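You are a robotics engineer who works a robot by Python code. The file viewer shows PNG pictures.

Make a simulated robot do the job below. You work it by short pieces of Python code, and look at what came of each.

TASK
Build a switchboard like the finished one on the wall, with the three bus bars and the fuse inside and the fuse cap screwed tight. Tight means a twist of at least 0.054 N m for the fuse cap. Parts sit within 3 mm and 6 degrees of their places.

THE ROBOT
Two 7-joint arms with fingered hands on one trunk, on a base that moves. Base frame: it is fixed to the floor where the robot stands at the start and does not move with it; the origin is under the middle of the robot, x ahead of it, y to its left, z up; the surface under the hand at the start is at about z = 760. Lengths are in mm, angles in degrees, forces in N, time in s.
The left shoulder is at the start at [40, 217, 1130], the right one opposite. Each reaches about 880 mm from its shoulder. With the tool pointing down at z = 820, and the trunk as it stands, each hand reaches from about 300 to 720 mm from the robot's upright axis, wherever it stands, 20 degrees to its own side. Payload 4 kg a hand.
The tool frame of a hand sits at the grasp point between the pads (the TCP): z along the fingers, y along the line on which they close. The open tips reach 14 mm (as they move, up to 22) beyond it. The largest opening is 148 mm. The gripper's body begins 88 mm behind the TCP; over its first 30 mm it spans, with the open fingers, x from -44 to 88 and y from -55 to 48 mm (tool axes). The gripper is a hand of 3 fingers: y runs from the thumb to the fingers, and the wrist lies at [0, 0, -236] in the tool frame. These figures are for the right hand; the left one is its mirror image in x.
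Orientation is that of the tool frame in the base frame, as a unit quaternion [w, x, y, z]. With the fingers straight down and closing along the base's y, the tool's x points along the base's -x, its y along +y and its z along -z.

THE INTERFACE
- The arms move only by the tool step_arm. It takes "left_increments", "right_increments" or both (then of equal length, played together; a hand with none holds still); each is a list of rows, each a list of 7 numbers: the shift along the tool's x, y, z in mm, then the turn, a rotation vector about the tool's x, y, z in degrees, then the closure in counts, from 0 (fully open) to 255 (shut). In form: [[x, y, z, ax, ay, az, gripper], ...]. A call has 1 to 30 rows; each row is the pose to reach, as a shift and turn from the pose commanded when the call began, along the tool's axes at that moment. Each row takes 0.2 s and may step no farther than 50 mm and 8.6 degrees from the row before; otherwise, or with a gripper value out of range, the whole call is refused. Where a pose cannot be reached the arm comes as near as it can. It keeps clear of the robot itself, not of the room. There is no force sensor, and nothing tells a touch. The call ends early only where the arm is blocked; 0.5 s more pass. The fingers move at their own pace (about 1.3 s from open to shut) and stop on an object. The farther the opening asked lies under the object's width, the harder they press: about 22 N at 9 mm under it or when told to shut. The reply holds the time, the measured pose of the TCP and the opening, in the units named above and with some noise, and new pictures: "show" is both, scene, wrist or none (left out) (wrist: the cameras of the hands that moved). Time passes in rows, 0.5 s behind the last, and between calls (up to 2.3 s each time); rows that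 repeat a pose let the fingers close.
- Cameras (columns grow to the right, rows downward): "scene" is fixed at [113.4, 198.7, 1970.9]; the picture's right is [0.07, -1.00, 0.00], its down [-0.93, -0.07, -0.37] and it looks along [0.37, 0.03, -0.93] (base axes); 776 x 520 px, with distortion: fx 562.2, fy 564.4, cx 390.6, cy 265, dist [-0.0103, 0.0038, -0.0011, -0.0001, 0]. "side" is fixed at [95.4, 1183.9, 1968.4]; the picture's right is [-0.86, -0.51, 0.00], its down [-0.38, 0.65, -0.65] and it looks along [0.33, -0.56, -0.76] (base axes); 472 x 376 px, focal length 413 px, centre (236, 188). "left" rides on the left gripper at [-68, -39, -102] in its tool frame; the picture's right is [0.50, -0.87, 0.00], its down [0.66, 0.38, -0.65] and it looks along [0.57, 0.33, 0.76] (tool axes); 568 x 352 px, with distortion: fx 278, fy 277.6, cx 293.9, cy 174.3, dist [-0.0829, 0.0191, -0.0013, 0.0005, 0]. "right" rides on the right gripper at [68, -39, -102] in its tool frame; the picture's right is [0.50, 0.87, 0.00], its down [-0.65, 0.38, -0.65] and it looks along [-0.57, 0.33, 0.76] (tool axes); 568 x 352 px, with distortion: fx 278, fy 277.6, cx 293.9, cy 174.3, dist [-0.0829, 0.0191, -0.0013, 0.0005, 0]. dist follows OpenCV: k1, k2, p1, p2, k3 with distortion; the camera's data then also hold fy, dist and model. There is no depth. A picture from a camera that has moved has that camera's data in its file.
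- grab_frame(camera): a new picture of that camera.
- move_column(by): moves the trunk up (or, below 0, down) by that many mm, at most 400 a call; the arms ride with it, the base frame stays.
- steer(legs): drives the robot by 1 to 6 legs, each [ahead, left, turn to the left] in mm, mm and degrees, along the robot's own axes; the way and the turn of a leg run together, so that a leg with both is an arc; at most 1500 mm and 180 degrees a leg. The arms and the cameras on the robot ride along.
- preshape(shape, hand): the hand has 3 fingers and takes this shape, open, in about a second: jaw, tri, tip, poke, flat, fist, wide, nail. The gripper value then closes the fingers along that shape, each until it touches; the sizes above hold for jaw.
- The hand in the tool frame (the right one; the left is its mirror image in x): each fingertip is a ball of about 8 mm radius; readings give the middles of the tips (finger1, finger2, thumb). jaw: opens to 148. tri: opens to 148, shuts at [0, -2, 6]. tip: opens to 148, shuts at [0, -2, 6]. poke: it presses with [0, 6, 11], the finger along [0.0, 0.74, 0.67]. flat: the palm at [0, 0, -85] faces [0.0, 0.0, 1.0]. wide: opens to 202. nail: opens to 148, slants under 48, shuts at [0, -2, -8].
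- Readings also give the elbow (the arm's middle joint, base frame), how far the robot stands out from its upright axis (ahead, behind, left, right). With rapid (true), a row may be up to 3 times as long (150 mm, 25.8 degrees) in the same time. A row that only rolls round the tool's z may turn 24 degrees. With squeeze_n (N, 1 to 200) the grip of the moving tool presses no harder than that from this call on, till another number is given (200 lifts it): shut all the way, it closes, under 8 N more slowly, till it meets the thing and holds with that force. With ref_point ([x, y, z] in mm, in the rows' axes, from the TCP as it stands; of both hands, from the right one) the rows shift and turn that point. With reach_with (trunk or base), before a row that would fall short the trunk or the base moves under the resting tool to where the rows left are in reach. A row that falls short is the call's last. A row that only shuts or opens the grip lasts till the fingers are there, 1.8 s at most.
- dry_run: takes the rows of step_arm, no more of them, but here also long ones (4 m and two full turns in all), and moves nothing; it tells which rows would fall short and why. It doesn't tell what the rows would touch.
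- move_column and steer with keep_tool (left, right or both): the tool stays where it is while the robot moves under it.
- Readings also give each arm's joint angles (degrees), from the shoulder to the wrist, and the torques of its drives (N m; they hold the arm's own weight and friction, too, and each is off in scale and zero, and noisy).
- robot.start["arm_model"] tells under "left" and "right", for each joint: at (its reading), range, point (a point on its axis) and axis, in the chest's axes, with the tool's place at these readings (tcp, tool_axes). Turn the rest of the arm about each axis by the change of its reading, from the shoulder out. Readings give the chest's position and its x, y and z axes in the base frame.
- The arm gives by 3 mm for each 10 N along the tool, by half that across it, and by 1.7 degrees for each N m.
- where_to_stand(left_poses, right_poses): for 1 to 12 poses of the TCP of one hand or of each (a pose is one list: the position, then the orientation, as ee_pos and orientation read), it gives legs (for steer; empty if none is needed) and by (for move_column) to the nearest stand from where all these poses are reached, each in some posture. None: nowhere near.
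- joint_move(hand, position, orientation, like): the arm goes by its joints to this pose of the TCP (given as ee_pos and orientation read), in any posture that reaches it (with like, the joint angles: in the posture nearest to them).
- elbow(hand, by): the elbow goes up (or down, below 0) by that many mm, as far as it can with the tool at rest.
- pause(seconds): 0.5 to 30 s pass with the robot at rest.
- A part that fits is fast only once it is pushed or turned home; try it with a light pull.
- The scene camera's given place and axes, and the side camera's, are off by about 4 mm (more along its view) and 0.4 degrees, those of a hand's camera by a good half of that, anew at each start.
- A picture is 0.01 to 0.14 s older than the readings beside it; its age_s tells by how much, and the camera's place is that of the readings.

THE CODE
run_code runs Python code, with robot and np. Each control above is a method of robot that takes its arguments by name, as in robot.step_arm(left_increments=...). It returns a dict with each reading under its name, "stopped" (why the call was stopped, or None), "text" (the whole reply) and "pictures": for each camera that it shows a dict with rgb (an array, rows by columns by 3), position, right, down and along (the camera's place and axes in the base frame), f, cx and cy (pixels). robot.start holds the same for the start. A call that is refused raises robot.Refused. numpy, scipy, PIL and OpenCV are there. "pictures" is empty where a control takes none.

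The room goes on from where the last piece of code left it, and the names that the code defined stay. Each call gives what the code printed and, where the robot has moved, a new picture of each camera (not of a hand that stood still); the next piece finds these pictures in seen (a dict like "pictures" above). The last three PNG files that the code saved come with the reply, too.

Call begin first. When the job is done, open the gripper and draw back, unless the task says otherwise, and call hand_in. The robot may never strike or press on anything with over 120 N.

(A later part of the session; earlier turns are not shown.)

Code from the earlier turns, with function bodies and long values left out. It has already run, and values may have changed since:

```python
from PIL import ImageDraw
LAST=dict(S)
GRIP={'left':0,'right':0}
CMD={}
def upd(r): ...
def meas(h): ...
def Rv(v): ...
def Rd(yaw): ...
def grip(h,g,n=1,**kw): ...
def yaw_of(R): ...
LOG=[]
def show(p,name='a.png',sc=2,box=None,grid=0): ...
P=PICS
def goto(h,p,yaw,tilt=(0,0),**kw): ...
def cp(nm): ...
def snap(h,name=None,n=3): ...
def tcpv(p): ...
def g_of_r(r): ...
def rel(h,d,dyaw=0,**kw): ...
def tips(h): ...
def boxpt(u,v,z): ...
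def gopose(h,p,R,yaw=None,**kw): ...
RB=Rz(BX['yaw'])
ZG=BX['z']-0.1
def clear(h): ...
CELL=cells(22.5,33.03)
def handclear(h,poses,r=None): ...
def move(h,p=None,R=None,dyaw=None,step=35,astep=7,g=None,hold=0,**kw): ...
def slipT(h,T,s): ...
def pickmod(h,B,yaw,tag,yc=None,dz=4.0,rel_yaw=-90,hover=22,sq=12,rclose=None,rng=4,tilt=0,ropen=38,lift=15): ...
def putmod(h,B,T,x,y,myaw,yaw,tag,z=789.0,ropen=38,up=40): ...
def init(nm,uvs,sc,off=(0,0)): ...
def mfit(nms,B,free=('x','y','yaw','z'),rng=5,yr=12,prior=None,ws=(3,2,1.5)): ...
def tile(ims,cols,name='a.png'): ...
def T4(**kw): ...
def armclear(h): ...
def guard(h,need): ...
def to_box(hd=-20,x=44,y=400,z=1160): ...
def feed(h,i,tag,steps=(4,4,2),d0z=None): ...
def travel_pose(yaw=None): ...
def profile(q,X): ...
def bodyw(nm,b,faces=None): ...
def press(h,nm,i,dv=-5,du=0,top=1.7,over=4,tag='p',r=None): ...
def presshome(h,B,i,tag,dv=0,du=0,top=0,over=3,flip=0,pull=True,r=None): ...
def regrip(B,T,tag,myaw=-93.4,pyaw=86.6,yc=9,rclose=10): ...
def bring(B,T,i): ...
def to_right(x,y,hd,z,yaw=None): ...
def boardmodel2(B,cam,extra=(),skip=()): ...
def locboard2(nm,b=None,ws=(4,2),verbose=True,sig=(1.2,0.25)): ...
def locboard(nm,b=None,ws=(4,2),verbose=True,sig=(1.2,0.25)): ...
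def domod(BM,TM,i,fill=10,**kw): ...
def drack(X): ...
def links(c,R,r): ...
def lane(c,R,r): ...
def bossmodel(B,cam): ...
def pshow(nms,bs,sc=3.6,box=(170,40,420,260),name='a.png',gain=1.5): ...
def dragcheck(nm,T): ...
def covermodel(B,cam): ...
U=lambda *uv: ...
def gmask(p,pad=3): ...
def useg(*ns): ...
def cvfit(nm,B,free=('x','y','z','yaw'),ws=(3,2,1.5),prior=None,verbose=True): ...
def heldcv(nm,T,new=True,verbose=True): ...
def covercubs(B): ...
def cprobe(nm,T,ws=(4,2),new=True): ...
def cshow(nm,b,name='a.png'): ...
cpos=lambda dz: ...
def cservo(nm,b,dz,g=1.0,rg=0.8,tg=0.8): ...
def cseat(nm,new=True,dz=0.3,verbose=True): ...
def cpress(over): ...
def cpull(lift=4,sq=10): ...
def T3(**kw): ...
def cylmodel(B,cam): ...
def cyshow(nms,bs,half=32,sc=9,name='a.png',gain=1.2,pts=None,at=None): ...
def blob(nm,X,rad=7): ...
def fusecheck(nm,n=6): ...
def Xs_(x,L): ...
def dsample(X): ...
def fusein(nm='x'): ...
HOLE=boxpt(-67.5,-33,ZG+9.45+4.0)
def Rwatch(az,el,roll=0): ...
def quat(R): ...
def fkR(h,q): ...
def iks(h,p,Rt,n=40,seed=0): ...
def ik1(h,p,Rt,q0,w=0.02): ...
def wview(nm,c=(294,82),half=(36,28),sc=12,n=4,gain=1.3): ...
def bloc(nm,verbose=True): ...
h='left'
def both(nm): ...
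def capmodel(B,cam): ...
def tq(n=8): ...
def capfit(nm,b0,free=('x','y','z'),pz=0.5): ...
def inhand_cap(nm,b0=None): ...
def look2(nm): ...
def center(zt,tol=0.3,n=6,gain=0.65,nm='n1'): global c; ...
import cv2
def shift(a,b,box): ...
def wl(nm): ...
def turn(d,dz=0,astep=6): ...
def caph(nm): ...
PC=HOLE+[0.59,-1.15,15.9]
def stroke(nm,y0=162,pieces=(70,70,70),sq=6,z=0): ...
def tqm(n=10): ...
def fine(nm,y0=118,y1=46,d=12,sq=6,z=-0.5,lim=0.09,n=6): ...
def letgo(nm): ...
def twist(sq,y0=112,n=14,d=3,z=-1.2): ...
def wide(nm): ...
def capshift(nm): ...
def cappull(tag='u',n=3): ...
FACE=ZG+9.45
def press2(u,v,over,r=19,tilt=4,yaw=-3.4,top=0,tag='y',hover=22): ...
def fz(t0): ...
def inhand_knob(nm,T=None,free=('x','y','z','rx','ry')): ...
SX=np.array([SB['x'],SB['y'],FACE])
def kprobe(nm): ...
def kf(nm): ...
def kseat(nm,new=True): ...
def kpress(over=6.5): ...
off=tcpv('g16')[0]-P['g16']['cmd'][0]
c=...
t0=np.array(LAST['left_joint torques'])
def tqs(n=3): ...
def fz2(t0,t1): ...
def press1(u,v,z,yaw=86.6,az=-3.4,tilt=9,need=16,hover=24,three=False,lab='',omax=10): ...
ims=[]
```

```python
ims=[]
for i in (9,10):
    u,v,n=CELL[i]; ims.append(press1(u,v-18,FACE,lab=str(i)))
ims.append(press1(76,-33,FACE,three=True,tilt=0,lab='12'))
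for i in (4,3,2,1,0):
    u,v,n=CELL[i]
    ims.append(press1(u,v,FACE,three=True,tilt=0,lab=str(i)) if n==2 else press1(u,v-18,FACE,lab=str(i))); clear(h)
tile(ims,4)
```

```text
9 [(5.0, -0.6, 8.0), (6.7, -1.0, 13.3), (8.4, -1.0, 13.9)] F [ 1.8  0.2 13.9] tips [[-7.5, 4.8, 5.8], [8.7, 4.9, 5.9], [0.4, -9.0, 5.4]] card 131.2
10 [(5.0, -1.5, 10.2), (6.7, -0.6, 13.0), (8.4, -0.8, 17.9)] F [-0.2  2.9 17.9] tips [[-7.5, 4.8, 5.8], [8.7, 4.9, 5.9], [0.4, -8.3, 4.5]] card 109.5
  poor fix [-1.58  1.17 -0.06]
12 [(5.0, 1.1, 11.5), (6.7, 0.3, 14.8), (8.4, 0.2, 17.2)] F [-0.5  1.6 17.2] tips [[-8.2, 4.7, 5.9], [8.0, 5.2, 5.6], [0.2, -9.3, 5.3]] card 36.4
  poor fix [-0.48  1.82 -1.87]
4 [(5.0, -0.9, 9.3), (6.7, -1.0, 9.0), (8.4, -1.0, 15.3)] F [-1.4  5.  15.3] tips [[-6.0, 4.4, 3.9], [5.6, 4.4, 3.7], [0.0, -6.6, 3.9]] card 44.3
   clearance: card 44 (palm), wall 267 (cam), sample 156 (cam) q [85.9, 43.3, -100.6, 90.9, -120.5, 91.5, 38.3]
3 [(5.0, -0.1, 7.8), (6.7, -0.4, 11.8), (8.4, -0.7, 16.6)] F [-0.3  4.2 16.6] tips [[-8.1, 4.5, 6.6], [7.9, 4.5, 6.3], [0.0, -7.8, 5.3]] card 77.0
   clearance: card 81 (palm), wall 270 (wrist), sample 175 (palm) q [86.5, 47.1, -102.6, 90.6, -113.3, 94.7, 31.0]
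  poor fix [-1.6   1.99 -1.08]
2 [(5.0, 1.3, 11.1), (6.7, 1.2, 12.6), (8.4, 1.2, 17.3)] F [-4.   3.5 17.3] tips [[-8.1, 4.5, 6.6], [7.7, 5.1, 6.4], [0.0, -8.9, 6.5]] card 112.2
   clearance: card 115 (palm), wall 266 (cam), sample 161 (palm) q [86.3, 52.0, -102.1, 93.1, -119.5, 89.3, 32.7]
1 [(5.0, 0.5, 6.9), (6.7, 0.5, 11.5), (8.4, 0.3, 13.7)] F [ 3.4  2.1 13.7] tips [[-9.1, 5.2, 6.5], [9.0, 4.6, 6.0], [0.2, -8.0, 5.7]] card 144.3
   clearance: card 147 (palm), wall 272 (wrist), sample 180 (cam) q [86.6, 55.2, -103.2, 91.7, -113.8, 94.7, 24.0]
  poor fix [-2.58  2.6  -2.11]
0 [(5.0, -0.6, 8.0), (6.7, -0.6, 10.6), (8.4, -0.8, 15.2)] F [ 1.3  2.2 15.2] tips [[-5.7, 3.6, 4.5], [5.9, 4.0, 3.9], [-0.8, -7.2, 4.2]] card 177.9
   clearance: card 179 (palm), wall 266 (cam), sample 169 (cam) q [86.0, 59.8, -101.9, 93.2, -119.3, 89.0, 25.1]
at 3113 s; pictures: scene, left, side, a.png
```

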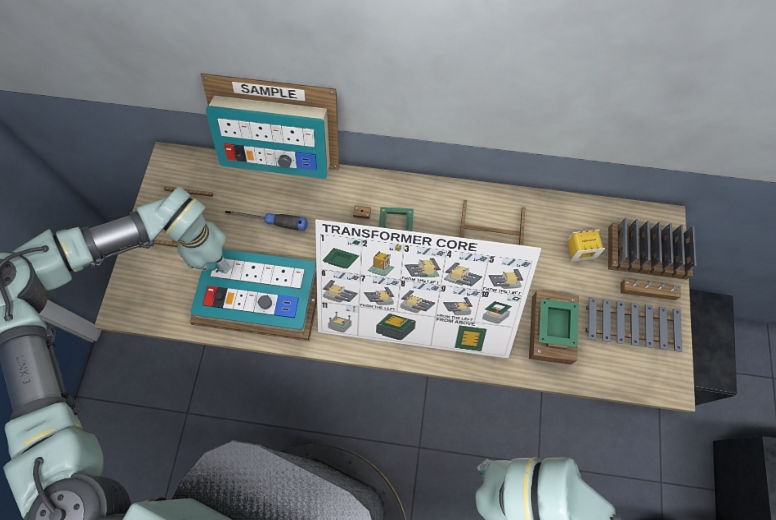

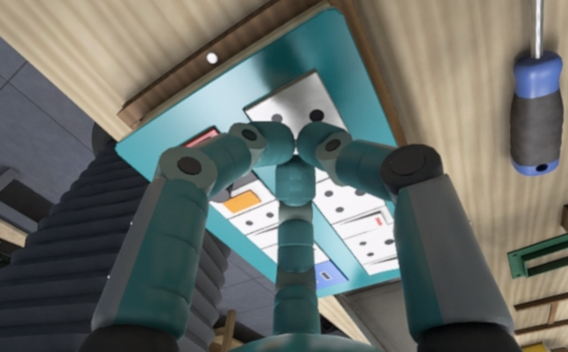

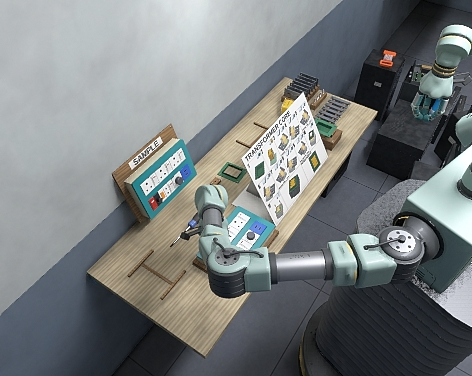

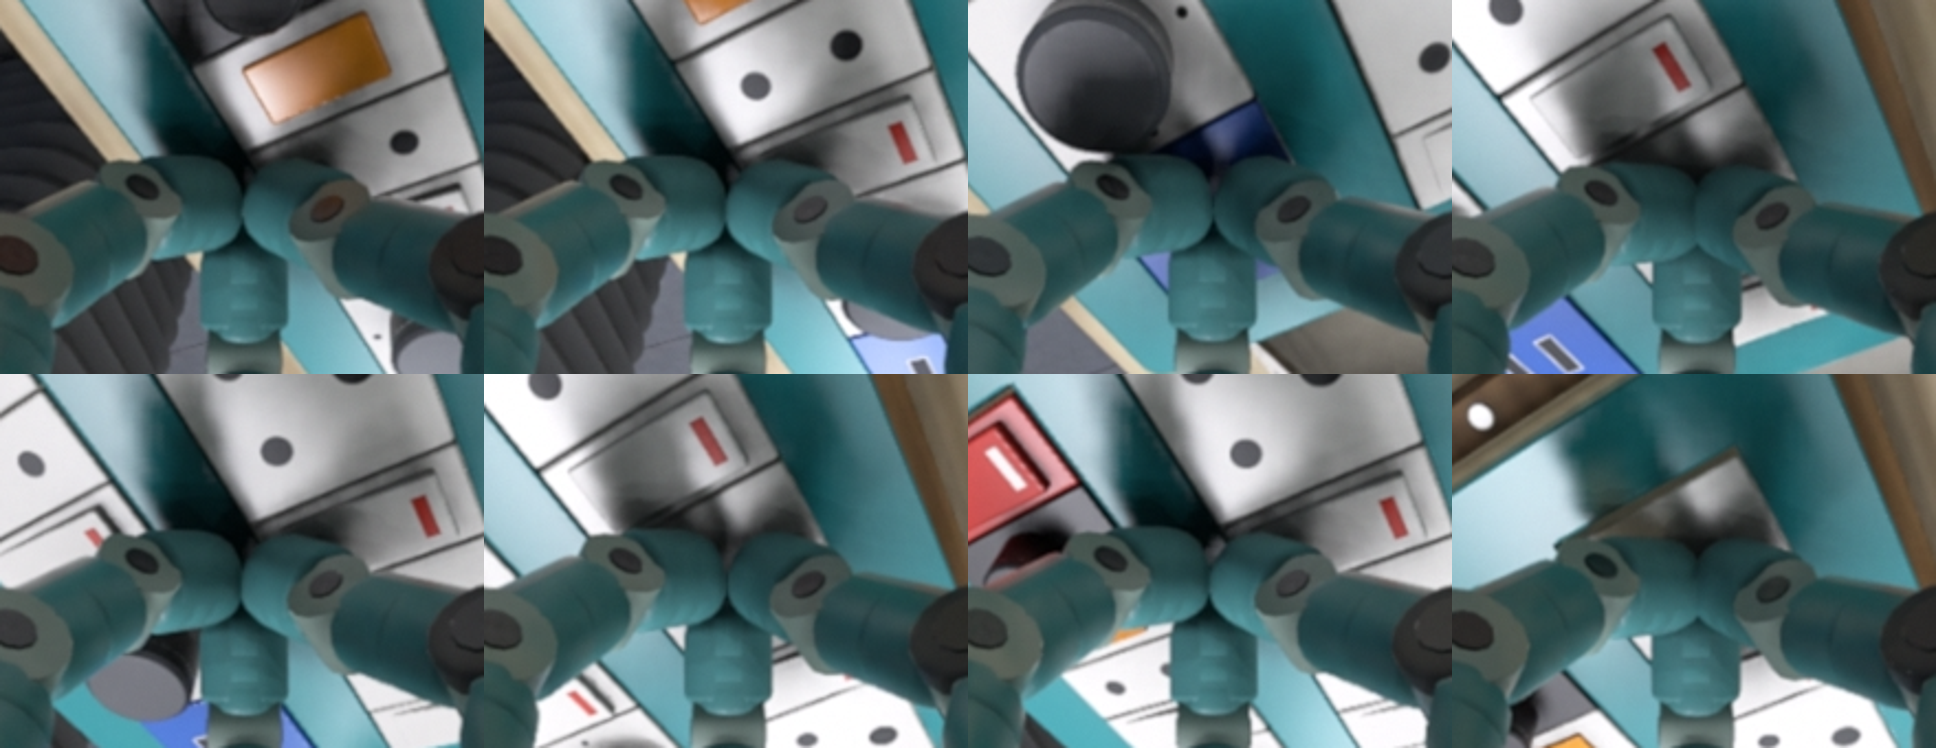

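```python
a=np.array([np.cos(np.radians(116.6)),np.sin(np.radians(116.6)),0]); T=Rv(np.cross([0,0,1],a)*12); c0=boxpt(89,15,FACE)+[0,0,9]-T@(a*12.3+[0,0,-6])
cl=handclear(h,[(c0+[0,0,z],T@Rd(86.6)) for z in (-3,10,25)]); print(cl)
ims=[]
if cl['card'][0]>12:
    gopose(h,boxpt(30,15,FACE+42),T@Rd(86.6),yaw=86.6,step=20); clear(h)
    ims.append(press1(89,15,FACE,az=116.6,tilt=12,lab='5')); clear(h)
    gopose(h,boxpt(10,10,FACE+42),Rd(86.6),yaw=86.6,step=20)
ims.append(press1(-4,0,FACE-1.5,yaw=-3.4,az=-93.4,tilt=12,need=19,omax=10.2,lab='cover'))
tile(ims,2)
```

```text
{'card': (15.0, 'knuck'), 'wall': (291.0, 'knuck'), 'sample': (172.6, 'cam')}
   clearance: card 88 (palm), wall 295 (cam), sample 187 (palm) q [80.2, 56.0, -95.1, 103.7, -122.2, 78.8, 44.2]
5 [(5.0, 0.2, 8.1), (6.7, 0.3, 10.7), (8.4, 0.0, 16.4)] F [-2.7  2.3 16.4] tips [[-6.3, 4.3, 6.1], [9.2, 4.8, 5.4], [-0.1, -10.1, 6.1]] card 13.0
   clearance: card 20 (palm), wall 288 (cam), sample 173 (cam) q [79.7, 46.2, -94.0, 100.0, -125.1, 80.7, 49.8]
cover [(5.0, 0.2, 6.5), (6.7, 0.2, 12.8), (8.4, -0.1, 15.2), (10.1, -0.3, 19.2)] F [-2.7  3.8 19.2] tips [[-7.9, 5.1, 5.8], [7.8, 5.0, 5.1], [0.5, -8.6, 5.1]] card 87.5
at 3148 s; pictures: scene, left, side, a.png
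```

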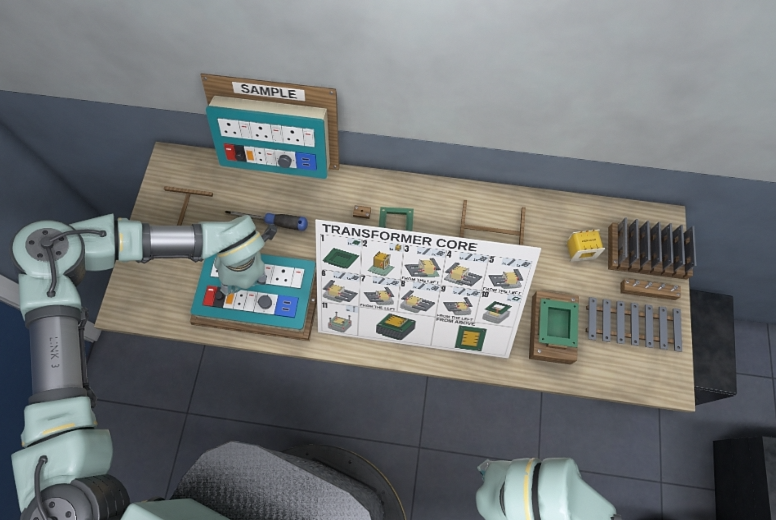

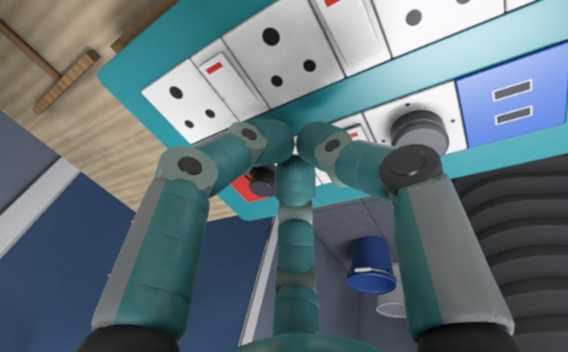

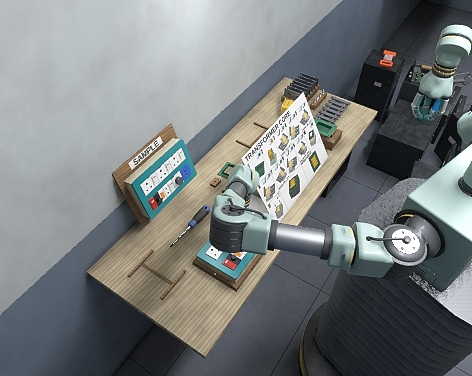

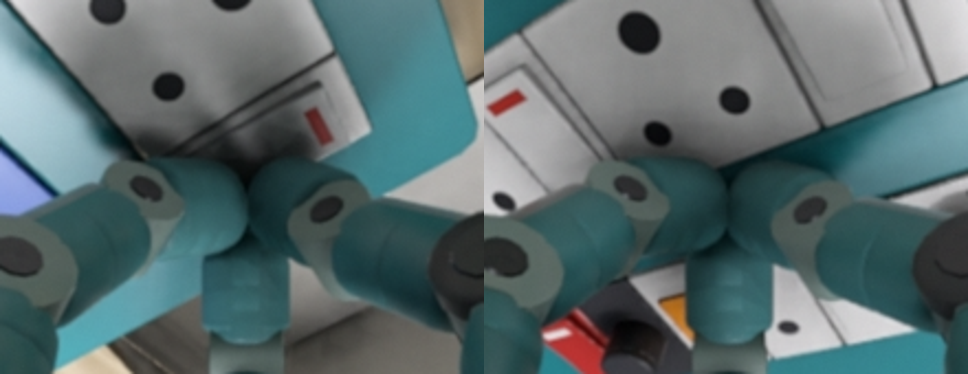

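```python
rel(h,[0,0,6]); gopose(h,HOLE+[0,-10,42],Rd(-3.4),yaw=-3.4,step=20)
ims=press2(-67.5,-33.03,7.0)
goto(h,np.r_[PC[:2],HOLE[2]+36],102); grip(h,g_of_r(19.5),n=2,squeeze_n=6); snap(h,'e0',n=2); c,_=bloc('e0'); off=c-CMD[h][0]
mo=meas(h)[0]-CMD[h][0]; print(off,mo); off=(off+mo)/2
move(h,HOLE+[0,0,13.6]-off,step=4,hold=1); print(meas(h)[0]-HOLE)
t0=tqs(2); grip(h,255,n=6,squeeze_n=3); snap(h,'e1',n=3); tips(h)
rel(h,[0,0,2.8],step=0.7,hold=1); snap(h,'e2',n=3); print(meas(h)[0]-HOLE,fz2(t0,tqs(2))); tips(h)
grip(h,g_of_r(19.5),n=2); rel(h,[0,0,22],step=6,hold=1); snap(h,'e3')
print('cap in picture',shift('e1','e2',(280,143,308,172)),'red module',shift('e1','e2',(240,65,335,112)))
tile([show(np.clip(P[n]['rgb']*1.5,0,255).astype(np.uint8),None,6,(224,60,364,200)) for n in ('e1','e2')],2)
```

```text
y0 tcp-HOLE [-2.09 -7.45 27.8 ] tilt [-0.05 -4.64] sd [0.06 0.07 0.11] cmd-HOLE [ -0.32 -10.61  29.63]
y1 tcp-HOLE [ -1.45 -10.73  14.62] tilt [-0.31 -4.26] sd [0.03 0.06 0.08] cmd-HOLE [  1.15 -13.08  16.46]
y2 tcp-HOLE [ -0.75 -10.43  12.6 ] tilt [-0.26 -3.9 ] sd [0.03 0.06 0.07] cmd-HOLE [  1.57 -12.67   6.46]
  w 22.7 tips [[-15.9, 9.2, 6.2], [16.0, 10.4, 5.7], [-0.1, -19.9, 6.1]] r [18.37 19.08 19.9 ] tcp-cmd [-1.43  1.29  5.61]
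stood at 1.0, asked -7.0 force [-2.3  3.  16.7]
e0 tcp-HOLE [-2.52  1.16 33.79] tilt [-0.01  0.28] sd [0.09 0.12 0.14] cmd-HOLE [ 0.59 -1.15 36.  ]
[-3.11  2.31 -2.21] [-1.86  1.17 -2.43]
[ 1.73 -0.68 14.97]
  w 12.9 tips [[-13.3, 6.9, 6.1], [13.7, 6.9, 7.7], [0.6, -14.4, 6.0]] r [14.98 15.34 14.41] tcp-cmd [-0.75  0.66 -1.65]
[ 0.73 -0.08 15.97] [ 0.5 -0.  -4.4]
  w 12.6 tips [[-13.3, 6.9, 6.1], [13.1, 7.2, 5.8], [0.6, -14.4, 6.0]] r [14.98 14.95 14.41] tcp-cmd [-1.65  1.56 -2.55]
cap in picture [ 2.12 -1.96] red module [ 0.74 -2.01]
at 3175 s; pictures: scene, left, side, a.png
```

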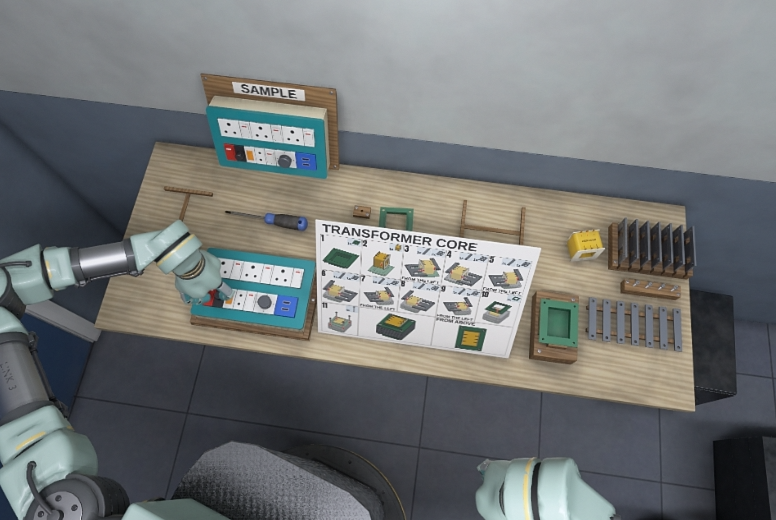

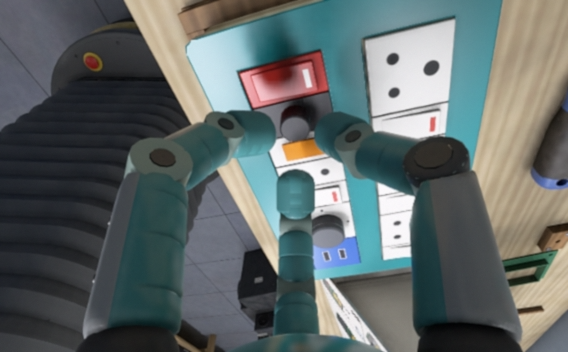

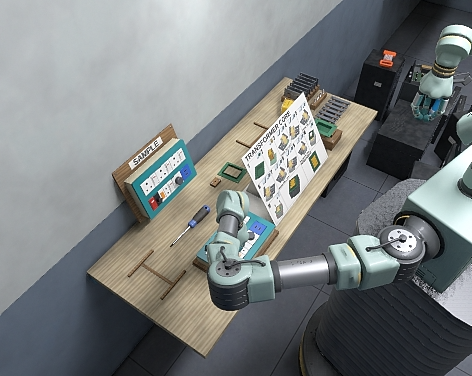

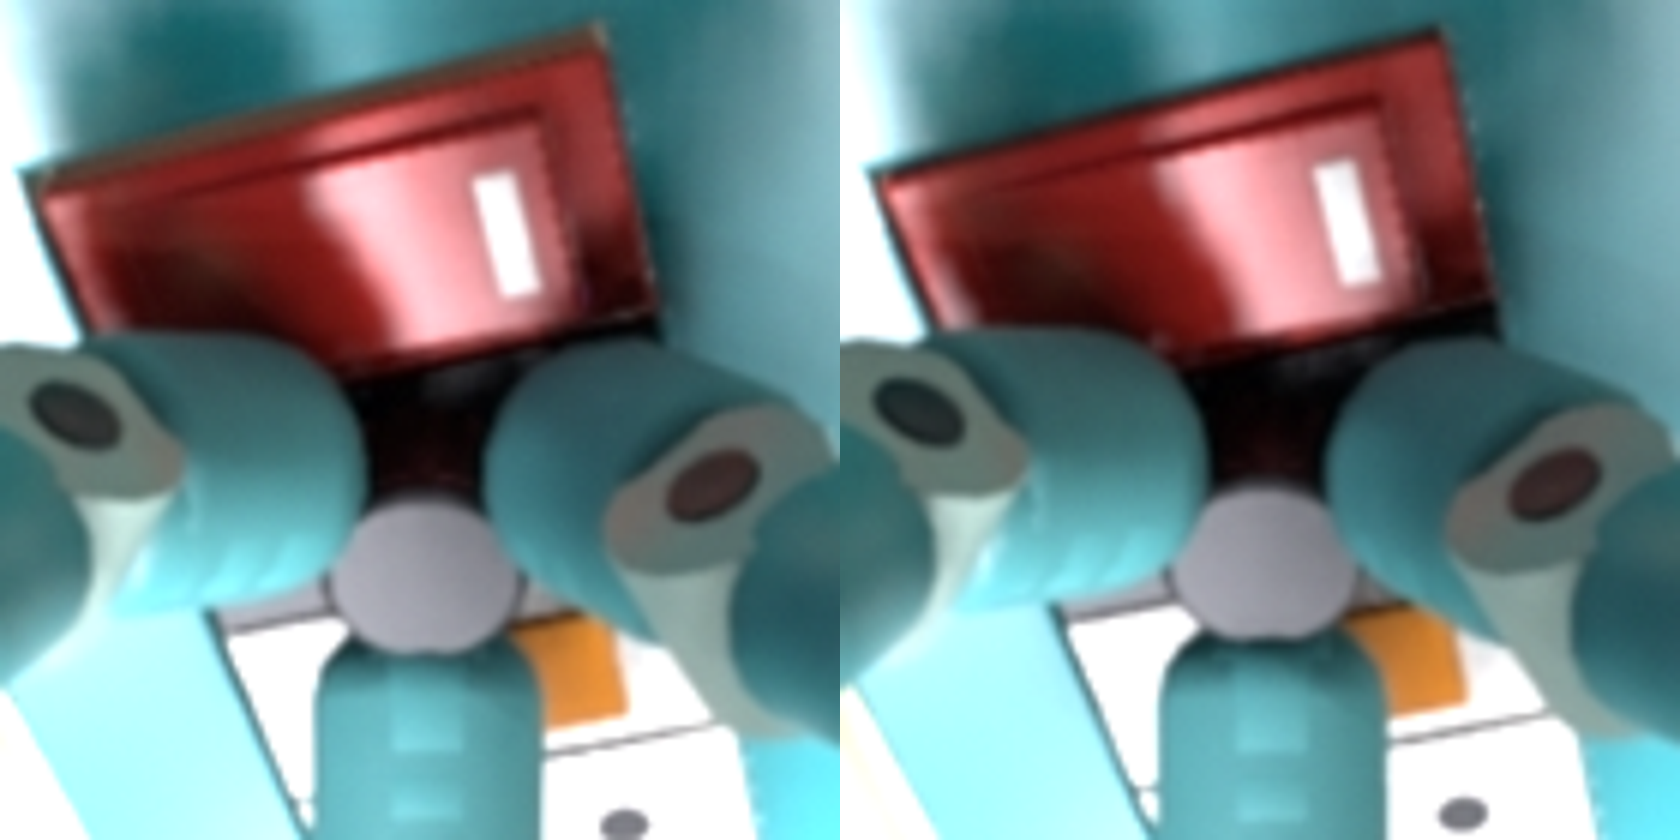

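```python
for nm in ('e0','e1','e2','e3','g18','r1','l1'):
    try: cseat(nm,new=False)
    except Exception as ex: print(nm,ex)
tile([show(np.clip(P[n]['rgb']*1.4,0,255).astype(np.uint8),None,8,(220,45,340,115)) for n in ('e1','e2','e0','e3')],2)
```

```text
e0 underside [ 0.07 -0.55  0.41] rot [-0.02  0.55  0.17] med 0.11 n 149 dx [-1.83  1.13  0.78  0.37 -0.06  0.17]
e1 underside [ 0.32 -0.62  0.25] rot [0.13 0.44 0.16] med 0.13 n 182 dx [-1.16  1.3   0.28  0.38 -0.1   0.1 ]
e2 underside [ 1.16 -0.52  0.1 ] rot [0.12 0.46 0.23] med 0.14 n 177 dx [-0.95  0.21 -0.11  0.37 -0.01  0.23]
e3 underside [ 0.9  -0.37  0.44] rot [-0.08  0.66  0.23] med 0.12 n 148 dx [-1.4  -0.32 -0.17  0.48 -0.13  0.23]
g18 underside [-0.41 -0.13  0.79] rot [-0.28 -0.08 -0.03] med 0.05 n 211 dx [ 0.47 -0.27  0.   -0.15  0.07  0.19]
r1 underside [-0.4   0.26  1.37] rot [-0.58  0.33 -0.01] med 0.07 n 189 dx [0.58 0.26 0.49 0.16 0.32 0.16]
l1 underside [ 0.29 -0.2  -0.02] rot [-0.13 -0.43  0.09] med 0.04 n 108 dx [-0.31 -0.02  0.02 -0.23  0.45  0.28]
at 3175 s; pictures: a.png
```

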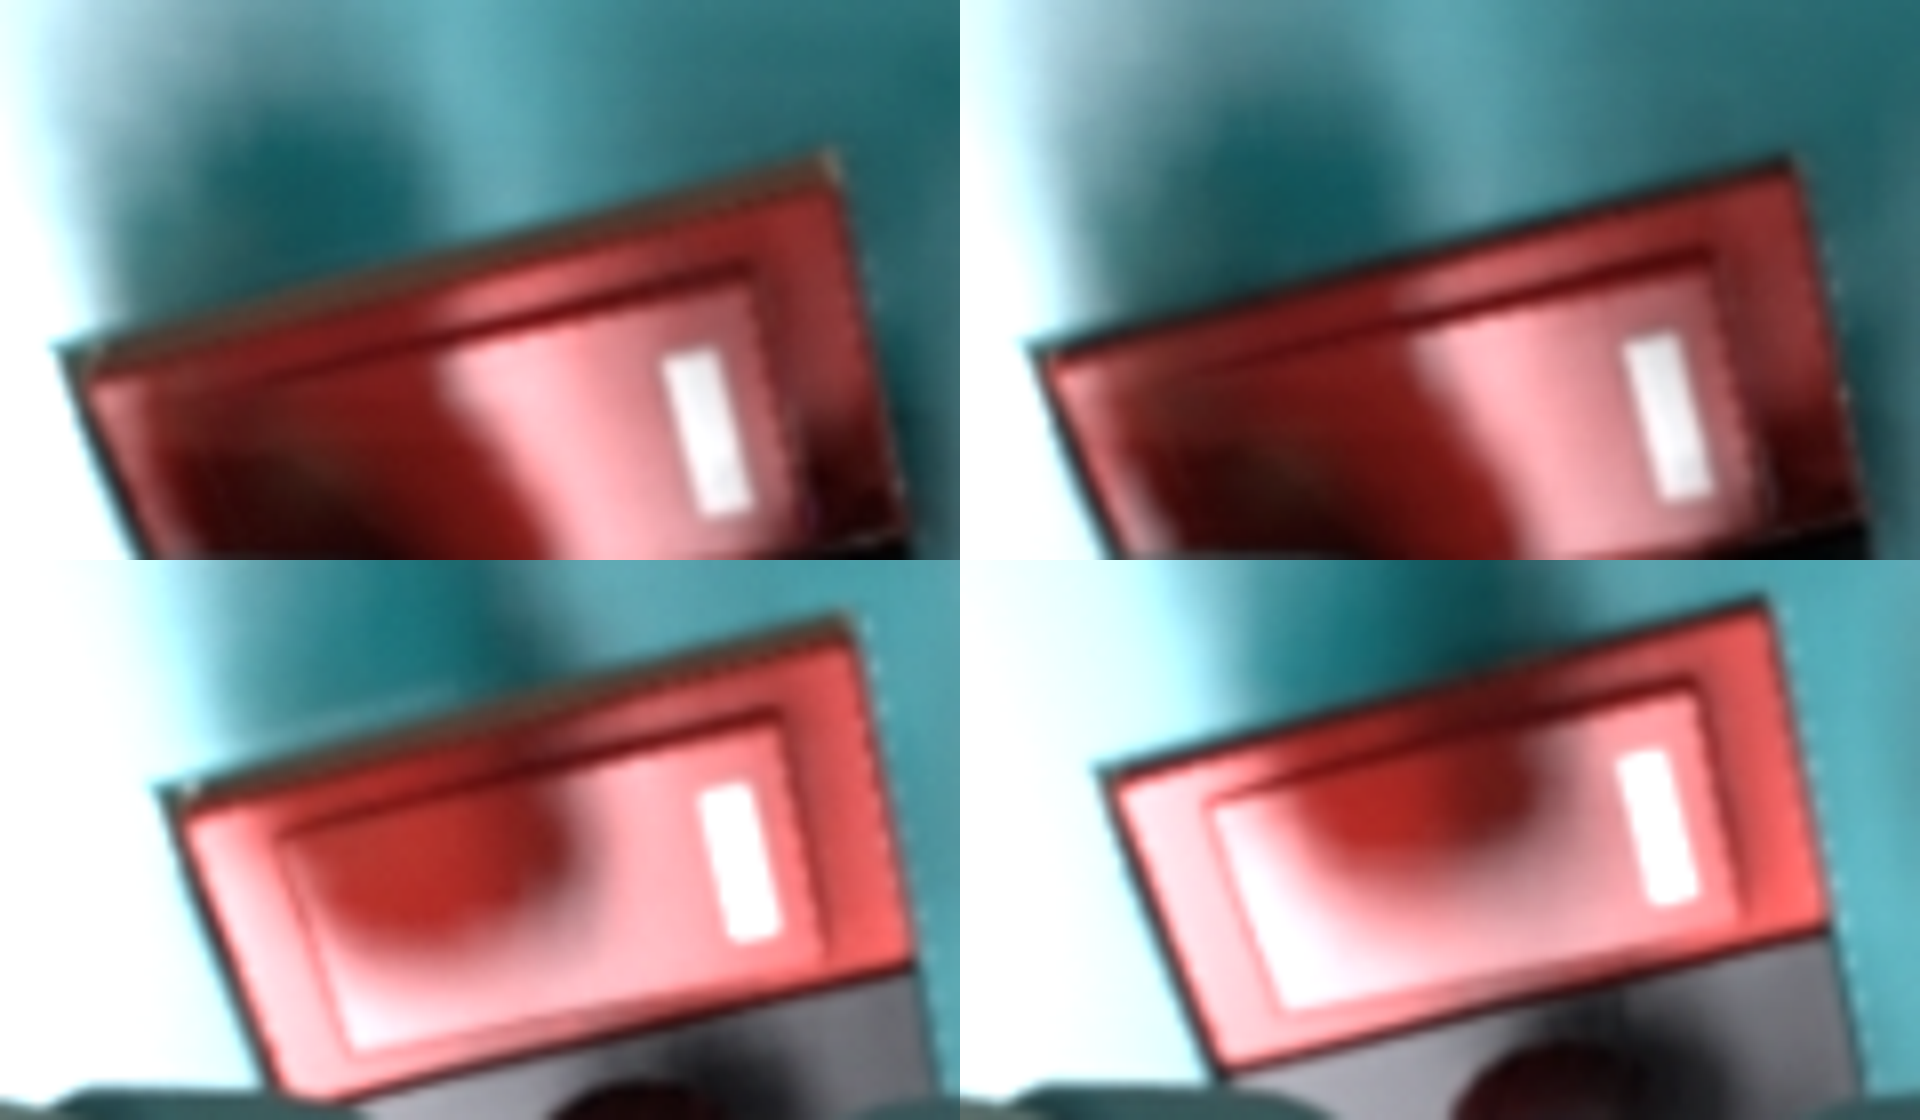

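```python
RP=[(i,p) for i,p in enumerate(LOG) if p.get('hand')=='right' and np.linalg.norm(p['position']-P['w1']['position'])<5]
print(len(RP))
im=show(P['w1'],None,3.4,(0,0,500,110)); d=ImageDraw.Draw(im)
ROI=dict(cover=(366,52,386,74),box=(366,36,386,54),nest=(368,8,408,34),shaft=(155,40,178,66),usb=(30,14,100,42),red=(330,64,346,76),ref=(10,135,150,235))
for k,b in ROI.items(): d.rectangle([v*3.4 for v in b],outline='yellow')
im.save('a.png')
def sh2(p0,p1,box):
    A=p0['rgb'][box[1]:box[3],box[0]:box[2]].astype(np.float32); B=p1['rgb'][box[1]-4:box[3]+4,box[0]-4:box[2]+4].astype(np.float32)
    f=lambda X:X[...,0]*0.7+X[...,1]*0.15+X[...,2]*0.15
    M=np.array([[1,0,4],[0,1,4]],np.float32)
    try: _,M=cv2.findTransformECC(f(A),f(B),M,cv2.MOTION_TRANSLATION,(3,100,1e-6),None,1); return M[:,2]-4
    except Exception: return np.array([np.nan,np.nan])
for i,p in RP:
    print(i,'%-6s'%p['name'],' '.join('%s %5.2f %5.2f |'%(k,*sh2(P['w1'],p,b)) for k,b in ROI.items() if k not in('ref','usb')))
```

```text
.04 -0.04 | shaft  0.04 -0.04 | red -4.80 -1.49 |
560 wl9    cover -0.42 -0.27 | box -0.32 -0.32 | nest -0.33 -0.21 | shaft -0.19 -0.35 | red -3.79 -1.45 |
561 w10    cover -0.02  0.02 | box -0.06  0.03 | nest -0.02  0.05 | shaft  0.05  0.04 | red  0.11  0.13 |
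565 w11    cover -0.01  0.05 | box  0.02  0.03 | nest -0.01  0.04 | shaft  0.01  0.01 | red  0.61  0.30 |
567 wl9    cover  0.01  0.02 | box  0.03  0.00 | nest  0.05  0.06 | shaft  0.06  0.07 | red -3.68 -0.92 |
569 wl9    cover -0.54 -0.26 | box -0.43 -0.23 | nest -0.35 -0.20 | shaft -0.32 -0.35 | red -5.32 -1.65 |
570 w12    cover -0.03 -0.00 | box  0.02 -0.03 | nest  0.00 -0.03 | shaft -0.01 -0.02 | red  0.16  0.09 |
578 wm1    cover  0.00  0.01 | box  0.03  0.08 | nest  0.00  0.07 | shaft -0.01  0.08 | red  0.33  0.25 |
580 wm2    cover  0.03  0.00 | box  0.07  0.05 | nest  0.07  0.07 | shaft  0.06  0.07 | red  0.67  0.28 |
582 wm3    cover  0.09 -0.01 | box  0.08 -0.04 | nest  0.12  0.04 | shaft  0.10  0.01 | red -0.31 -0.14 |
584 wm4    cover  0.01  0.01 | box  0.01 -0.02 | nest  0.05 -0.02 | shaft -0.02 -0.01 | red  0.41  0.14 |
586 wm5    cover  0.09  0.03 | box  0.05 -0.03 | nest  0.15  0.03 | shaft  0.18  0.08 | red  1.05  0.39 |
588 wm6    cover  0.00  0.02 | box  0.01 -0.02 | nest  0.02  0.02 | shaft  0.02  0.06 | red  2.16  0.74 |
590 wm7    cover -0.02  0.05 | box -0.06 -0.00 | nest  0.02  0.03 | shaft -0.01  0.05 | red -0.61 -0.28 |
592 wm8    cover  0.02  0.01 | box  0.07  0.03 | nest  0.05  0.09 | shaft  0.06  0.10 | red -1.01 -0.35 |
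601 wn2    cover  0.40  0.14 | box  0.34  0.18 | nest  0.02  0.01 | shaft  1.43  0.20 | red  3.14  0.19 |
606 wn3    cover  0.22 -0.07 | box  0.17 -0.08 | nest -0.17 -0.14 | shaft  1.40  0.05 | red   nan   nan |
608 wn4    cover  0.08 -0.15 | box  0.08 -0.29 | nest -0.28 -0.21 | shaft  1.31 -0.13 | red   nan   nan |
610 wn5    cover -0.33 -0.08 | box -0.29 -0.09 | nest -0.17 -0.07 | shaft -0.64 -0.07 | red   nan   nan |
612 wn6    cover -0.07  0.02 | box -0.03 -0.00 | nest  0.01  0.03 | shaft -0.26  0.00 | red -0.45 -0.15 |
619 wo0    cover  0.02 -0.06 | box  0.06  0.01 | nest  0.06  0.04 | shaft -0.27  0.08 | red  1.53  0.50 |
620 o1     cover  0.05 -0.06 | box  0.07 -0.08 | nest  0.06  0.07 | shaft -0.10  0.08 | red  1.47  0.44 |
621 o2     cover -0.11 -0.12 | box -0.07 -0.13 | nest -0.05 -0.05 | shaft -0.30 -0.08 | red  4.05  1.32 |
622 o3     cover -0.12 -0.14 | box -0.08 -0.09 | nest -0.04 -0.05 | shaft -0.21 -0.07 | red   nan   nan |
623 o4     cover -0.13 -0.06 | box -0.12 -0.04 | nest -0.06 -0.02 | shaft -0.19 -0.02 | red  1.29  0.41 |
624 o5     cover -0.09 -0.01 | box -0.05 -0.04 | nest -0.04 -0.01 | shaft -0.16  0.02 | red  4.23  1.44 |
625 o6     cover -0.04  0.03 | box -0.03  0.06 | nest  0.02  0.04 | shaft -0.27  0.07 | red   nan   nan |
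626 o7     cover -0.06  0.06 | box -0.02  0.07 | nest  0.02  0.05 | shaft -0.30  0.07 | red  0.23  0.11 |
627 o8     cover -0.12 -0.10 | box -0.07 -0.17 | nest -0.03 -0.16 | shaft -0.34 -0.12 | red  0.42  0.06 |
628 o9     cover -0.04  0.06 | box -0.02  0.01 | nest  0.04  0.02 | shaft -0.24  0.06 | red  0.43  0.22 |
629 o10    cover -0.01  0.12 | box  0.05  0.11 | nest  0.06  0.07 | shaft  0.05  0.18 | red  0.59  0.30 |
630 o11    cover  0.09  0.05 | box  0.10  0.05 | nest  0.14  0.07 | shaft  0.22  0.21 | red  0.75  0.32 |
631 o12    cover  0.09  0.07 | box  0.11  0.08 | nest  0.05  0.04 | shaft  0.37  0.23 | red  0.89  0.39 |
632 o13    cover  0.18  0.04 | box  0.19  0.03 | nest  0.01  0.03 | shaft  0.70  0.17 | red  0.75  0.21 |
634 o14    cover  0.24  0.07 | box  0.27  0.11 | nest  0.08  0.05 | shaft  0.81  0.19 | red  0.88  0.34 |
636 u0     cover  0.15 -0.02 | box  0.18 -0.02 | nest -0.04 -0.03 | shaft  0.66  0.09 | red   nan   nan |
637 u1     cover  0.08 -0.04 | box  0.11  0.03 | nest -0.06 -0.04 | shaft  0.56  0.09 | red   nan   nan |
638 u2     cover  0.23  0.08 | box  0.20  0.05 | nest  0.06  0.08 | shaft  0.81  0.20 | red   nan   nan |
639 u3     cover  0.19  0.07 | box  0.17  0.06 | nest  0.04  0.09 | shaft  0.70  0.18 | red   nan   nan |
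640 u4     cover  0.24  0.05 | box  0.21  0.09 | nest  0.09  0.07 | shaft  0.82  0.21 | red   nan   nan |
641 u5     cover  0.12  0.05 | box  0.17  0.07 | nest  0.03  0.06 | shaft  0.69  0.20 | red -0.99 -0.38 |
643 wv0    cover  0.15  0.04 | box  0.12  0.04 | nest  0.03  0.06 | shaft  0.74  0.20 | red  0.36  0.13 |
644 v0w    cover  0.16  0.03 | box  0.17  0.07 | nest  0.00  0.06 | shaft  0.70  0.18 | red  0.32  0.10 |
646 v1w    cover -0.01 -0.15 | box  0.02 -0.20 | nest -0.15 -0.15 | shaft  0.79 -0.21 | red -0.07 -0.27 |
648 v2w    cover -0.53 -0.41 | box -0.46 -0.38 | nest -0.52 -0.34 | shaft  0.25 -0.48 | red -0.36 -0.51 |
649 v3w    cover  0.13  0.05 | box  0.17  0.05 | nest  0.04  0.06 | shaft  0.64  0.14 | red  0.83  0.25 |
650 x0     cover  0.11  0.05 | box  0.11  0.07 | nest  0.01  0.06 | shaft  0.56  0.22 | red   nan   nan |
651 x1     cover  0.11 -0.00 | box  0.13  0.02 | nest -0.05  0.01 | shaft  0.43  0.11 | red   nan   nan |
652 x2     cover  0.24  0.04 | box  0.26  0.06 | nest  0.11  0.08 | shaft  0.62  0.20 | red  6.44 -3.88 |
653 x3     cover  0.13  0.02 | box  0.19  0.05 | nest  0.01  0.04 | shaft  0.47  0.18 | red  3.32  0.14 |
654 x4     cover  0.17  0.07 | box  0.17  0.05 | nest  0.08  0.07 | shaft  0.56  0.20 | red  2.49 -0.05 |
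655 xe     cover  0.11  0.00 | box  0.19  0.02 | nest  0.01  0.04 | shaft  0.47  0.17 | red -0.60 -0.28 |
658 y1w    cover  0.14  0.05 | box  0.20  0.03 | nest  0.04  0.06 | shaft  0.57  0.19 | red  4.85  1.61 |
660 y2w    cover -0.80 -0.58 | box -0.75 -0.61 | nest -0.76 -0.49 | shaft  0.03 -0.74 | red  4.07  0.85 |
661 x0     cover  0.11 -0.02 | box  0.14  0.01 | nest  0.06  0.05 | shaft  0.45  0.18 | red   nan   nan |
662 x1     cover  0.07 -0.03 | box  0.05  0.02 | nest -0.06 -0.01 | shaft  0.27  0.12 | red   nan   nan |
663 x2     cover  0.14  0.04 | box  0.17  0.04 | nest  0.07  0.09 | shaft  0.41  0.25 | red  5.24 -4.35 |
664 x3     cover  0.33  0.11 | box  0.19  0.11 | nest  0.25  0.14 | shaft  0.60  0.30 | red   nan   nan |
665 x4     cover  1.03 -0.05 | box  0.95  0.00 | nest  0.04  0.08 | shaft  0.02  0.05 | red  2.98 -0.05 |
666 xe     cover  0.94 -0.07 | box  0.92  0.01 | nest  0.12  0.11 | shaft  0.36 -0.04 | red  0.55 -0.23 |
667 z0     cover  1.42 -0.04 | box  1.45  0.19 | nest  0.12  0.01 | shaft  2.29  0.08 | red  1.92  0.09 |
668 z1     cover  1.36  0.05 | box  1.41  0.25 | nest  0.08  0.06 | shaft  2.01  0.13 | red  1.98  0.27 |
669 x0     cover  1.42  0.04 | box  1.40  0.22 | nest  0.11  0.11 | shaft  2.15  0.21 | red   nan   nan |
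670 x1     cover  1.29  0.06 | box  1.20  0.22 | nest -0.01  0.09 | shaft  1.80  0.07 | red   nan   nan |
671 x2     cover  1.38  0.04 | box  1.31  0.21 | nest  0.10  0.10 | shaft  1.97  0.13 | red  3.44  0.00 |
672 x3     cover  1.37  0.04 | box  1.32  0.18 | nest  0.05  0.07 | shaft  1.82  0.09 | red  3.12  0.05 |
673 x4     cover  1.31  0.06 | box  1.22  0.25 | nest  0.02  0.11 | shaft  1.78  0.14 | red  2.30 -0.17 |
674 xe     cover  1.27  0.09 | box  1.30  0.35 | nest  0.10  0.11 | shaft  1.95  0.19 | red  0.98 -0.05 |
677 y1w    cover  1.27  0.08 | box  1.31  0.34 | nest  0.08  0.09 | shaft  1.88  0.18 | red  5.91  1.67 |
679 y2w    cover  0.41 -0.35 | box  0.40 -0.29 | nest -0.68 -0.28 | shaft  1.14 -0.43 | red  5.69  1.30 |
680 x0     cover  1.13 -0.03 | box  1.09  0.20 | nest  0.04  0.10 | shaft  1.76  0.16 | red   nan   nan |
681 x1     cover  1.20  0.03 | box  1.08  0.20 | nest  0.04  0.08 | shaft  1.58  0.10 | red   nan   nan |
682 x2     cover  1.25  0.06 | box  1.16  0.27 | nest  0.18  0.08 | shaft  1.49  0.12 | red   nan   nan |
683 x3     cover  1.37  0.15 | box  1.32  0.37 | nest  0.29  0.19 | shaft  1.73  0.28 | red  2.67  0.09 |
684 x4     cover  0.86  0.20 | box  0.80  0.26 | nest  0.14  0.11 | shaft  1.28  0.33 | red  2.93  0.25 |
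685 xe     cover  0.44  0.08 | box  0.46  0.11 | nest  0.05  0.10 | shaft  0.88  0.18 | red  0.14 -0.10 |
at 3175 s; pictures: a.png
```

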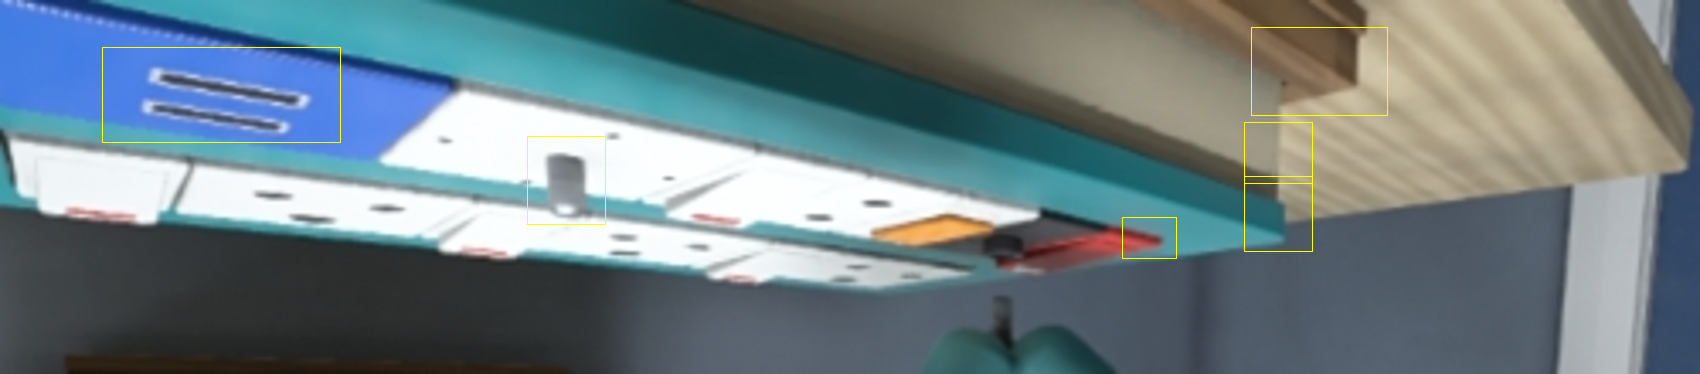

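```python
import time; t_=time.time(); HIST=[]
for i,p in enumerate(LOG):
    if i<485 or p.get('hand')!='left': continue
    l=(p['tcp']-boxpt(0,0,ZG))@RB
    if abs(l[0])>130 or abs(l[1])>80 or l[2]>90: continue
    if p['name'] in ('x','y2','y0','l5','n1','g11','g12','l6','l9') and i%3: continue
    P['tmp']=dict(p)
    try: b,e=cseat('tmp',new=False,verbose=False)
    except Exception as ex: continue
    HIST.append((i,p['name'],yaw_of(p['R']),e)); print(i,'%-5s'%p['name'],'yaw %4.0f at %4.0f %4.0f %3.0f'%(yaw_of(p['R']),*l),'cover-modules %5.2f %5.2f %5.2f'%tuple(e),'med %.2f'%b['_med'])
    if time.time()-t_>200: print('stop'); break
```

```text
485 d1    yaw  176 at  -35   -1  11 cover-modules -0.04 -0.50  1.66 med 0.04
486 d1    yaw  176 at  -34   -0   9 cover-modules -0.01 -0.35  1.37 med 0.04
numpy/_core/fromnumeric.py:3860: RuntimeWarning: Mean of empty slice.
  return _methods._mean(a, axis=axis, dtype=dtype,
numpy/_core/_methods.py:144: RuntimeWarning: invalid value encountered in scalar divide
  ret = ret.dtype.type(ret / rcount)
487 d1    yaw  176 at  -35   -0   7 cover-modules  0.00  0.00  0.30 med nan
488 d1    yaw  176 at  -35    0   4 cover-modules -0.07 -0.19  2.01 med 0.05
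489 d2    yaw  176 at  -34   -0   2 cover-modules -0.07 -0.70  0.54 med 0.05
490 d3    yaw  176 at   -2   -1  46 cover-modules -0.01 -0.65  0.46 med 0.04
491 p     yaw  176 at    1    0  26 cover-modules  1.16 -0.76  0.56 med 0.06
492 p     yaw  176 at    0    1  21 cover-modules -0.70 -0.26  0.72 med 0.05
493 p     yaw  176 at    1    1  21 cover-modules -0.41 -0.19  0.70 med 0.05
494 d4    yaw  176 at    0    2  49 cover-modules -0.68 -0.28  0.85 med 0.04
495 t0    yaw  176 at  -31   -0   1 cover-modules -0.34 -0.19  0.72 med 0.05
496 t1    yaw  176 at  -32    0   2 cover-modules -0.26 -0.17  0.87 med 0.06
526 l1    yaw   -3 at  -68  -32  46 cover-modules  0.29 -0.20 -0.02 med 0.04
528 l2    yaw   86 at  -68  -34  47 cover-modules -0.11 -0.15  1.34 med 0.06
531 l3    yaw   -3 at  -68  -34  40 cover-modules  0.34 -0.28  0.16 med 0.06
533 l4    yaw   -3 at  -66  -32  40 cover-modules  0.38 -0.30  0.39 med 0.07
537 l5    yaw   -3 at  -68  -34  38 cover-modules  0.41 -0.33  0.28 med 0.05
540 l5    yaw   -3 at  -68  -33  39 cover-modules  0.37 -0.31  0.27 med 0.06
546 l6    yaw   -3 at  -67  -33  34 cover-modules  0.34 -0.28  0.31 med 0.05
552 l8    yaw   -3 at  -68  -33  76 cover-modules  0.52 -0.36  0.94 med 0.07
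555 l9    yaw   -3 at  -77  -33  36 cover-modules  0.47 -0.36  0.04 med 0.06
577 m1    yaw -168 at  -69  -33  44 cover-modules -1.28  1.18  0.26 med 0.14
579 m2    yaw  132 at  -68  -33  44 cover-modules  1.14  0.09 -0.36 med 0.08
581 m3    yaw  102 at  -68  -33  44 cover-modules  1.10  0.30 -0.57 med 0.10
583 m4    yaw   72 at  -68  -33  44 cover-modules -0.64  0.08  0.72 med 0.07
585 m5    yaw   42 at  -67  -33  42 cover-modules  0.26  0.30  1.54 med 0.13
587 m6    yaw   12 at  -69  -33  42 cover-modules  0.28 -0.23 -0.30 med 0.05
589 m7    yaw  -18 at  -67  -32  42 cover-modules  0.46  0.06  0.83 med 0.07
591 m8    yaw  102 at  -68  -34  42 cover-modules  1.14  0.31 -0.56 med 0.11
594 n1    yaw  -18 at  -68  -33  29 cover-modules  0.19  0.07  0.49 med 0.04
597 n1    yaw  -18 at  -68  -32  29 cover-modules  0.21  0.10  0.48 med 0.05
600 n2    yaw  -18 at  -68  -32  29 cover-modules  0.17  0.07  0.53 med 0.05
603 n1    yaw  -18 at  -67  -33  27 cover-modules  0.24  0.02  0.77 med 0.05
605 n3    yaw  -18 at  -67  -33  27 cover-modules  0.24  0.03  0.77 med 0.06
607 n4    yaw  -18 at  -68  -32  27 cover-modules  0.32  0.02  0.79 med 0.06
609 n5    yaw  -18 at  -67  -31  27 cover-modules  0.17  0.06  0.52 med 0.05
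611 n6    yaw  -18 at  -68  -32  49 cover-modules  0.49  0.08  0.97 med 0.07
615 n1    yaw  162 at  -68  -34  34 cover-modules  0.16  0.15 -0.87 med 0.04
618 o0    yaw  162 at  -67  -32  29 cover-modules -0.39 -0.13 -0.54 med 0.04
633 o13l  yaw   70 at  -66  -32  26 cover-modules -0.66 -0.08  0.94 med 0.15
635 o14l  yaw   70 at  -67  -33  47 cover-modules -0.68  0.08  0.78 med 0.07
642 v0    yaw  102 at  -68  -33  41 cover-modules  0.99  0.30 -0.50 med 0.10
645 v1    yaw  102 at  -66  -31  39 cover-modules  1.01  0.19 -0.44 med 0.09
647 v2    yaw  102 at  -67  -32  39 cover-modules  1.02  0.21 -0.53 med 0.09
657 y1    yaw   -4 at  -58  -34  27 cover-modules  0.31 -0.25  0.49 med 0.05
675 y0    yaw   -3 at  -57  -32  41 cover-modules  0.33 -0.26  0.50 med 0.07
676 y1    yaw   -3 at  -60  -34  26 cover-modules  0.31 -0.25  0.38 med 0.05
678 y2    yaw   -3 at  -59  -34  25 cover-modules  0.27 -0.23  0.36 med 0.05
686 r1    yaw   87 at   34  -32  56 cover-modules -0.40  0.26  1.37 med 0.07
687 r2    yaw   20 at   33  -34  56 cover-modules -0.46  0.20 -0.65 med 0.06
700 g10   yaw  117 at   33  -34  68 cover-modules -0.43 -0.16  0.81 med 0.03
702 g11   yaw  117 at   34  -33  36 cover-modules -0.41 -0.21  0.77 med 0.04
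705 g12   yaw  117 at   35  -34  34 cover-modules -0.40 -0.16  0.73 med 0.03
708 g12   yaw  117 at   35  -34  29 cover-modules -0.36 -0.16  0.63 med 0.03
711 g13   yaw  117 at   33  -33  48 cover-modules -0.42 -0.10  0.92 med 0.04
712 g14   yaw  117 at   33  -33  41 cover-modules -0.40 -0.08  0.84 med 0.03
713 g15   yaw  117 at   34  -34  39 cover-modules -0.54 -0.07  0.84 med 0.03
714 g16   yaw  117 at   34  -33  46 cover-modules -0.36 -0.15  0.82 med 0.05
715 g17   yaw  117 at   34  -33  26 cover-modules -0.48 -0.06  0.74 med 0.04
716 g17   yaw  117 at   34  -33  26 cover-modules -0.47 -0.10  0.68 med 0.05
717 k0_   yaw  117 at   34  -33  26 cover-modules -0.49 -0.06  0.72 med 0.03
718 k1_   yaw  117 at   34  -33  26 cover-modules -0.49 -0.06  0.73 med 0.04
719 k2_   yaw  117 at   32  -34  31 cover-modules -0.41 -0.15  0.66 med 0.03
720 g18   yaw  117 at   33  -33  48 cover-modules -0.43 -0.10  0.87 med 0.04
721 g19   yaw  117 at   33  -33  48 cover-modules -0.43 -0.09  0.86 med 0.05
722 g14   yaw  117 at   34  -34  42 cover-modules -0.40 -0.07  0.85 med 0.03
723 g15   yaw  117 at   34  -33  38 cover-modules -0.42 -0.13  0.75 med 0.03
724 g16   yaw  117 at   34  -33  49 cover-modules -0.38 -0.09  0.90 med 0.04
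725 g17   yaw  117 at   33  -33  26 cover-modules -0.53 -0.03  0.77 med 0.05
726 g17   yaw  117 at   33  -33  26 cover-modules -0.50 -0.04  0.76 med 0.04
727 k0_   yaw  117 at   33  -33  26 cover-modules -0.48 -0.09  0.69 med 0.03
728 k1_   yaw  117 at   33  -33  26 cover-modules -0.52 -0.06  0.74 med 0.03
729 k2_   yaw  117 at   34  -34  28 cover-modules -0.43 -0.07  0.70 med 0.03
730 g18   yaw  117 at   32  -35  49 cover-modules -0.41 -0.13  0.79 med 0.05
732 y2    yaw   87 at   78  -31  23 cover-modules  0.09  0.01  0.29 med 0.10
735 y0    yaw   87 at  -22  -62  32 cover-modules -0.05 -0.15  0.55 med 0.06
738 y2    yaw   87 at  -45  -61  26 cover-modules -0.09 -0.19  1.02 med 0.03
741 y0    yaw   87 at  -92  -62  40 cover-modules -0.82 -0.45  0.86 med 0.07
744 y2    yaw   87 at  -44  -61  25 cover-modules -0.07 -0.17  1.25 med 0.04
747 y0    yaw   87 at   -0  -63  42 cover-modules -0.11 -0.17  0.76 med 0.06
750 y2    yaw   87 at   76  -31  25 cover-modules -0.15 -0.29  0.54 med 0.10
753 y0    yaw   87 at   23    3  42 cover-modules  0.50 -0.18  0.07 med 0.11
756 y2    yaw   87 at  -12   32  26 cover-modules -0.71 -0.39  0.39 med 0.07
759 y0    yaw   87 at  -81   33  40 cover-modules  0.97 -0.87 -0.15 med 0.16
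762 y2    yaw   86 at   99   20  27 cover-modules -0.26 -0.27  0.68 med 0.07
765 y0    yaw   -3 at  -59  -33  40 cover-modules  0.34 -0.15  1.56 med 0.04
766 y1    yaw   -3 at  -55  -33  28 cover-modules  0.38 -0.28  1.61 med 0.05
768 y2    yaw   -3 at  -57  -32  25 cover-modules  0.35 -0.27  1.61 med 0.05
770 e0    yaw  102 at  -67  -34  46 cover-modules  0.07 -0.55  0.41 med 0.11
771 e1    yaw  102 at  -66  -32  27 cover-modules  0.32 -0.62  0.25 med 0.13
772 e2    yaw  102 at  -67  -32  29 cover-modules  1.16 -0.52  0.10 med 0.14
773 e3    yaw  102 at  -68  -32  53 cover-modules  0.90 -0.37  0.44 med 0.12
at 3175 s; pictures: none, as the robot has not moved
```

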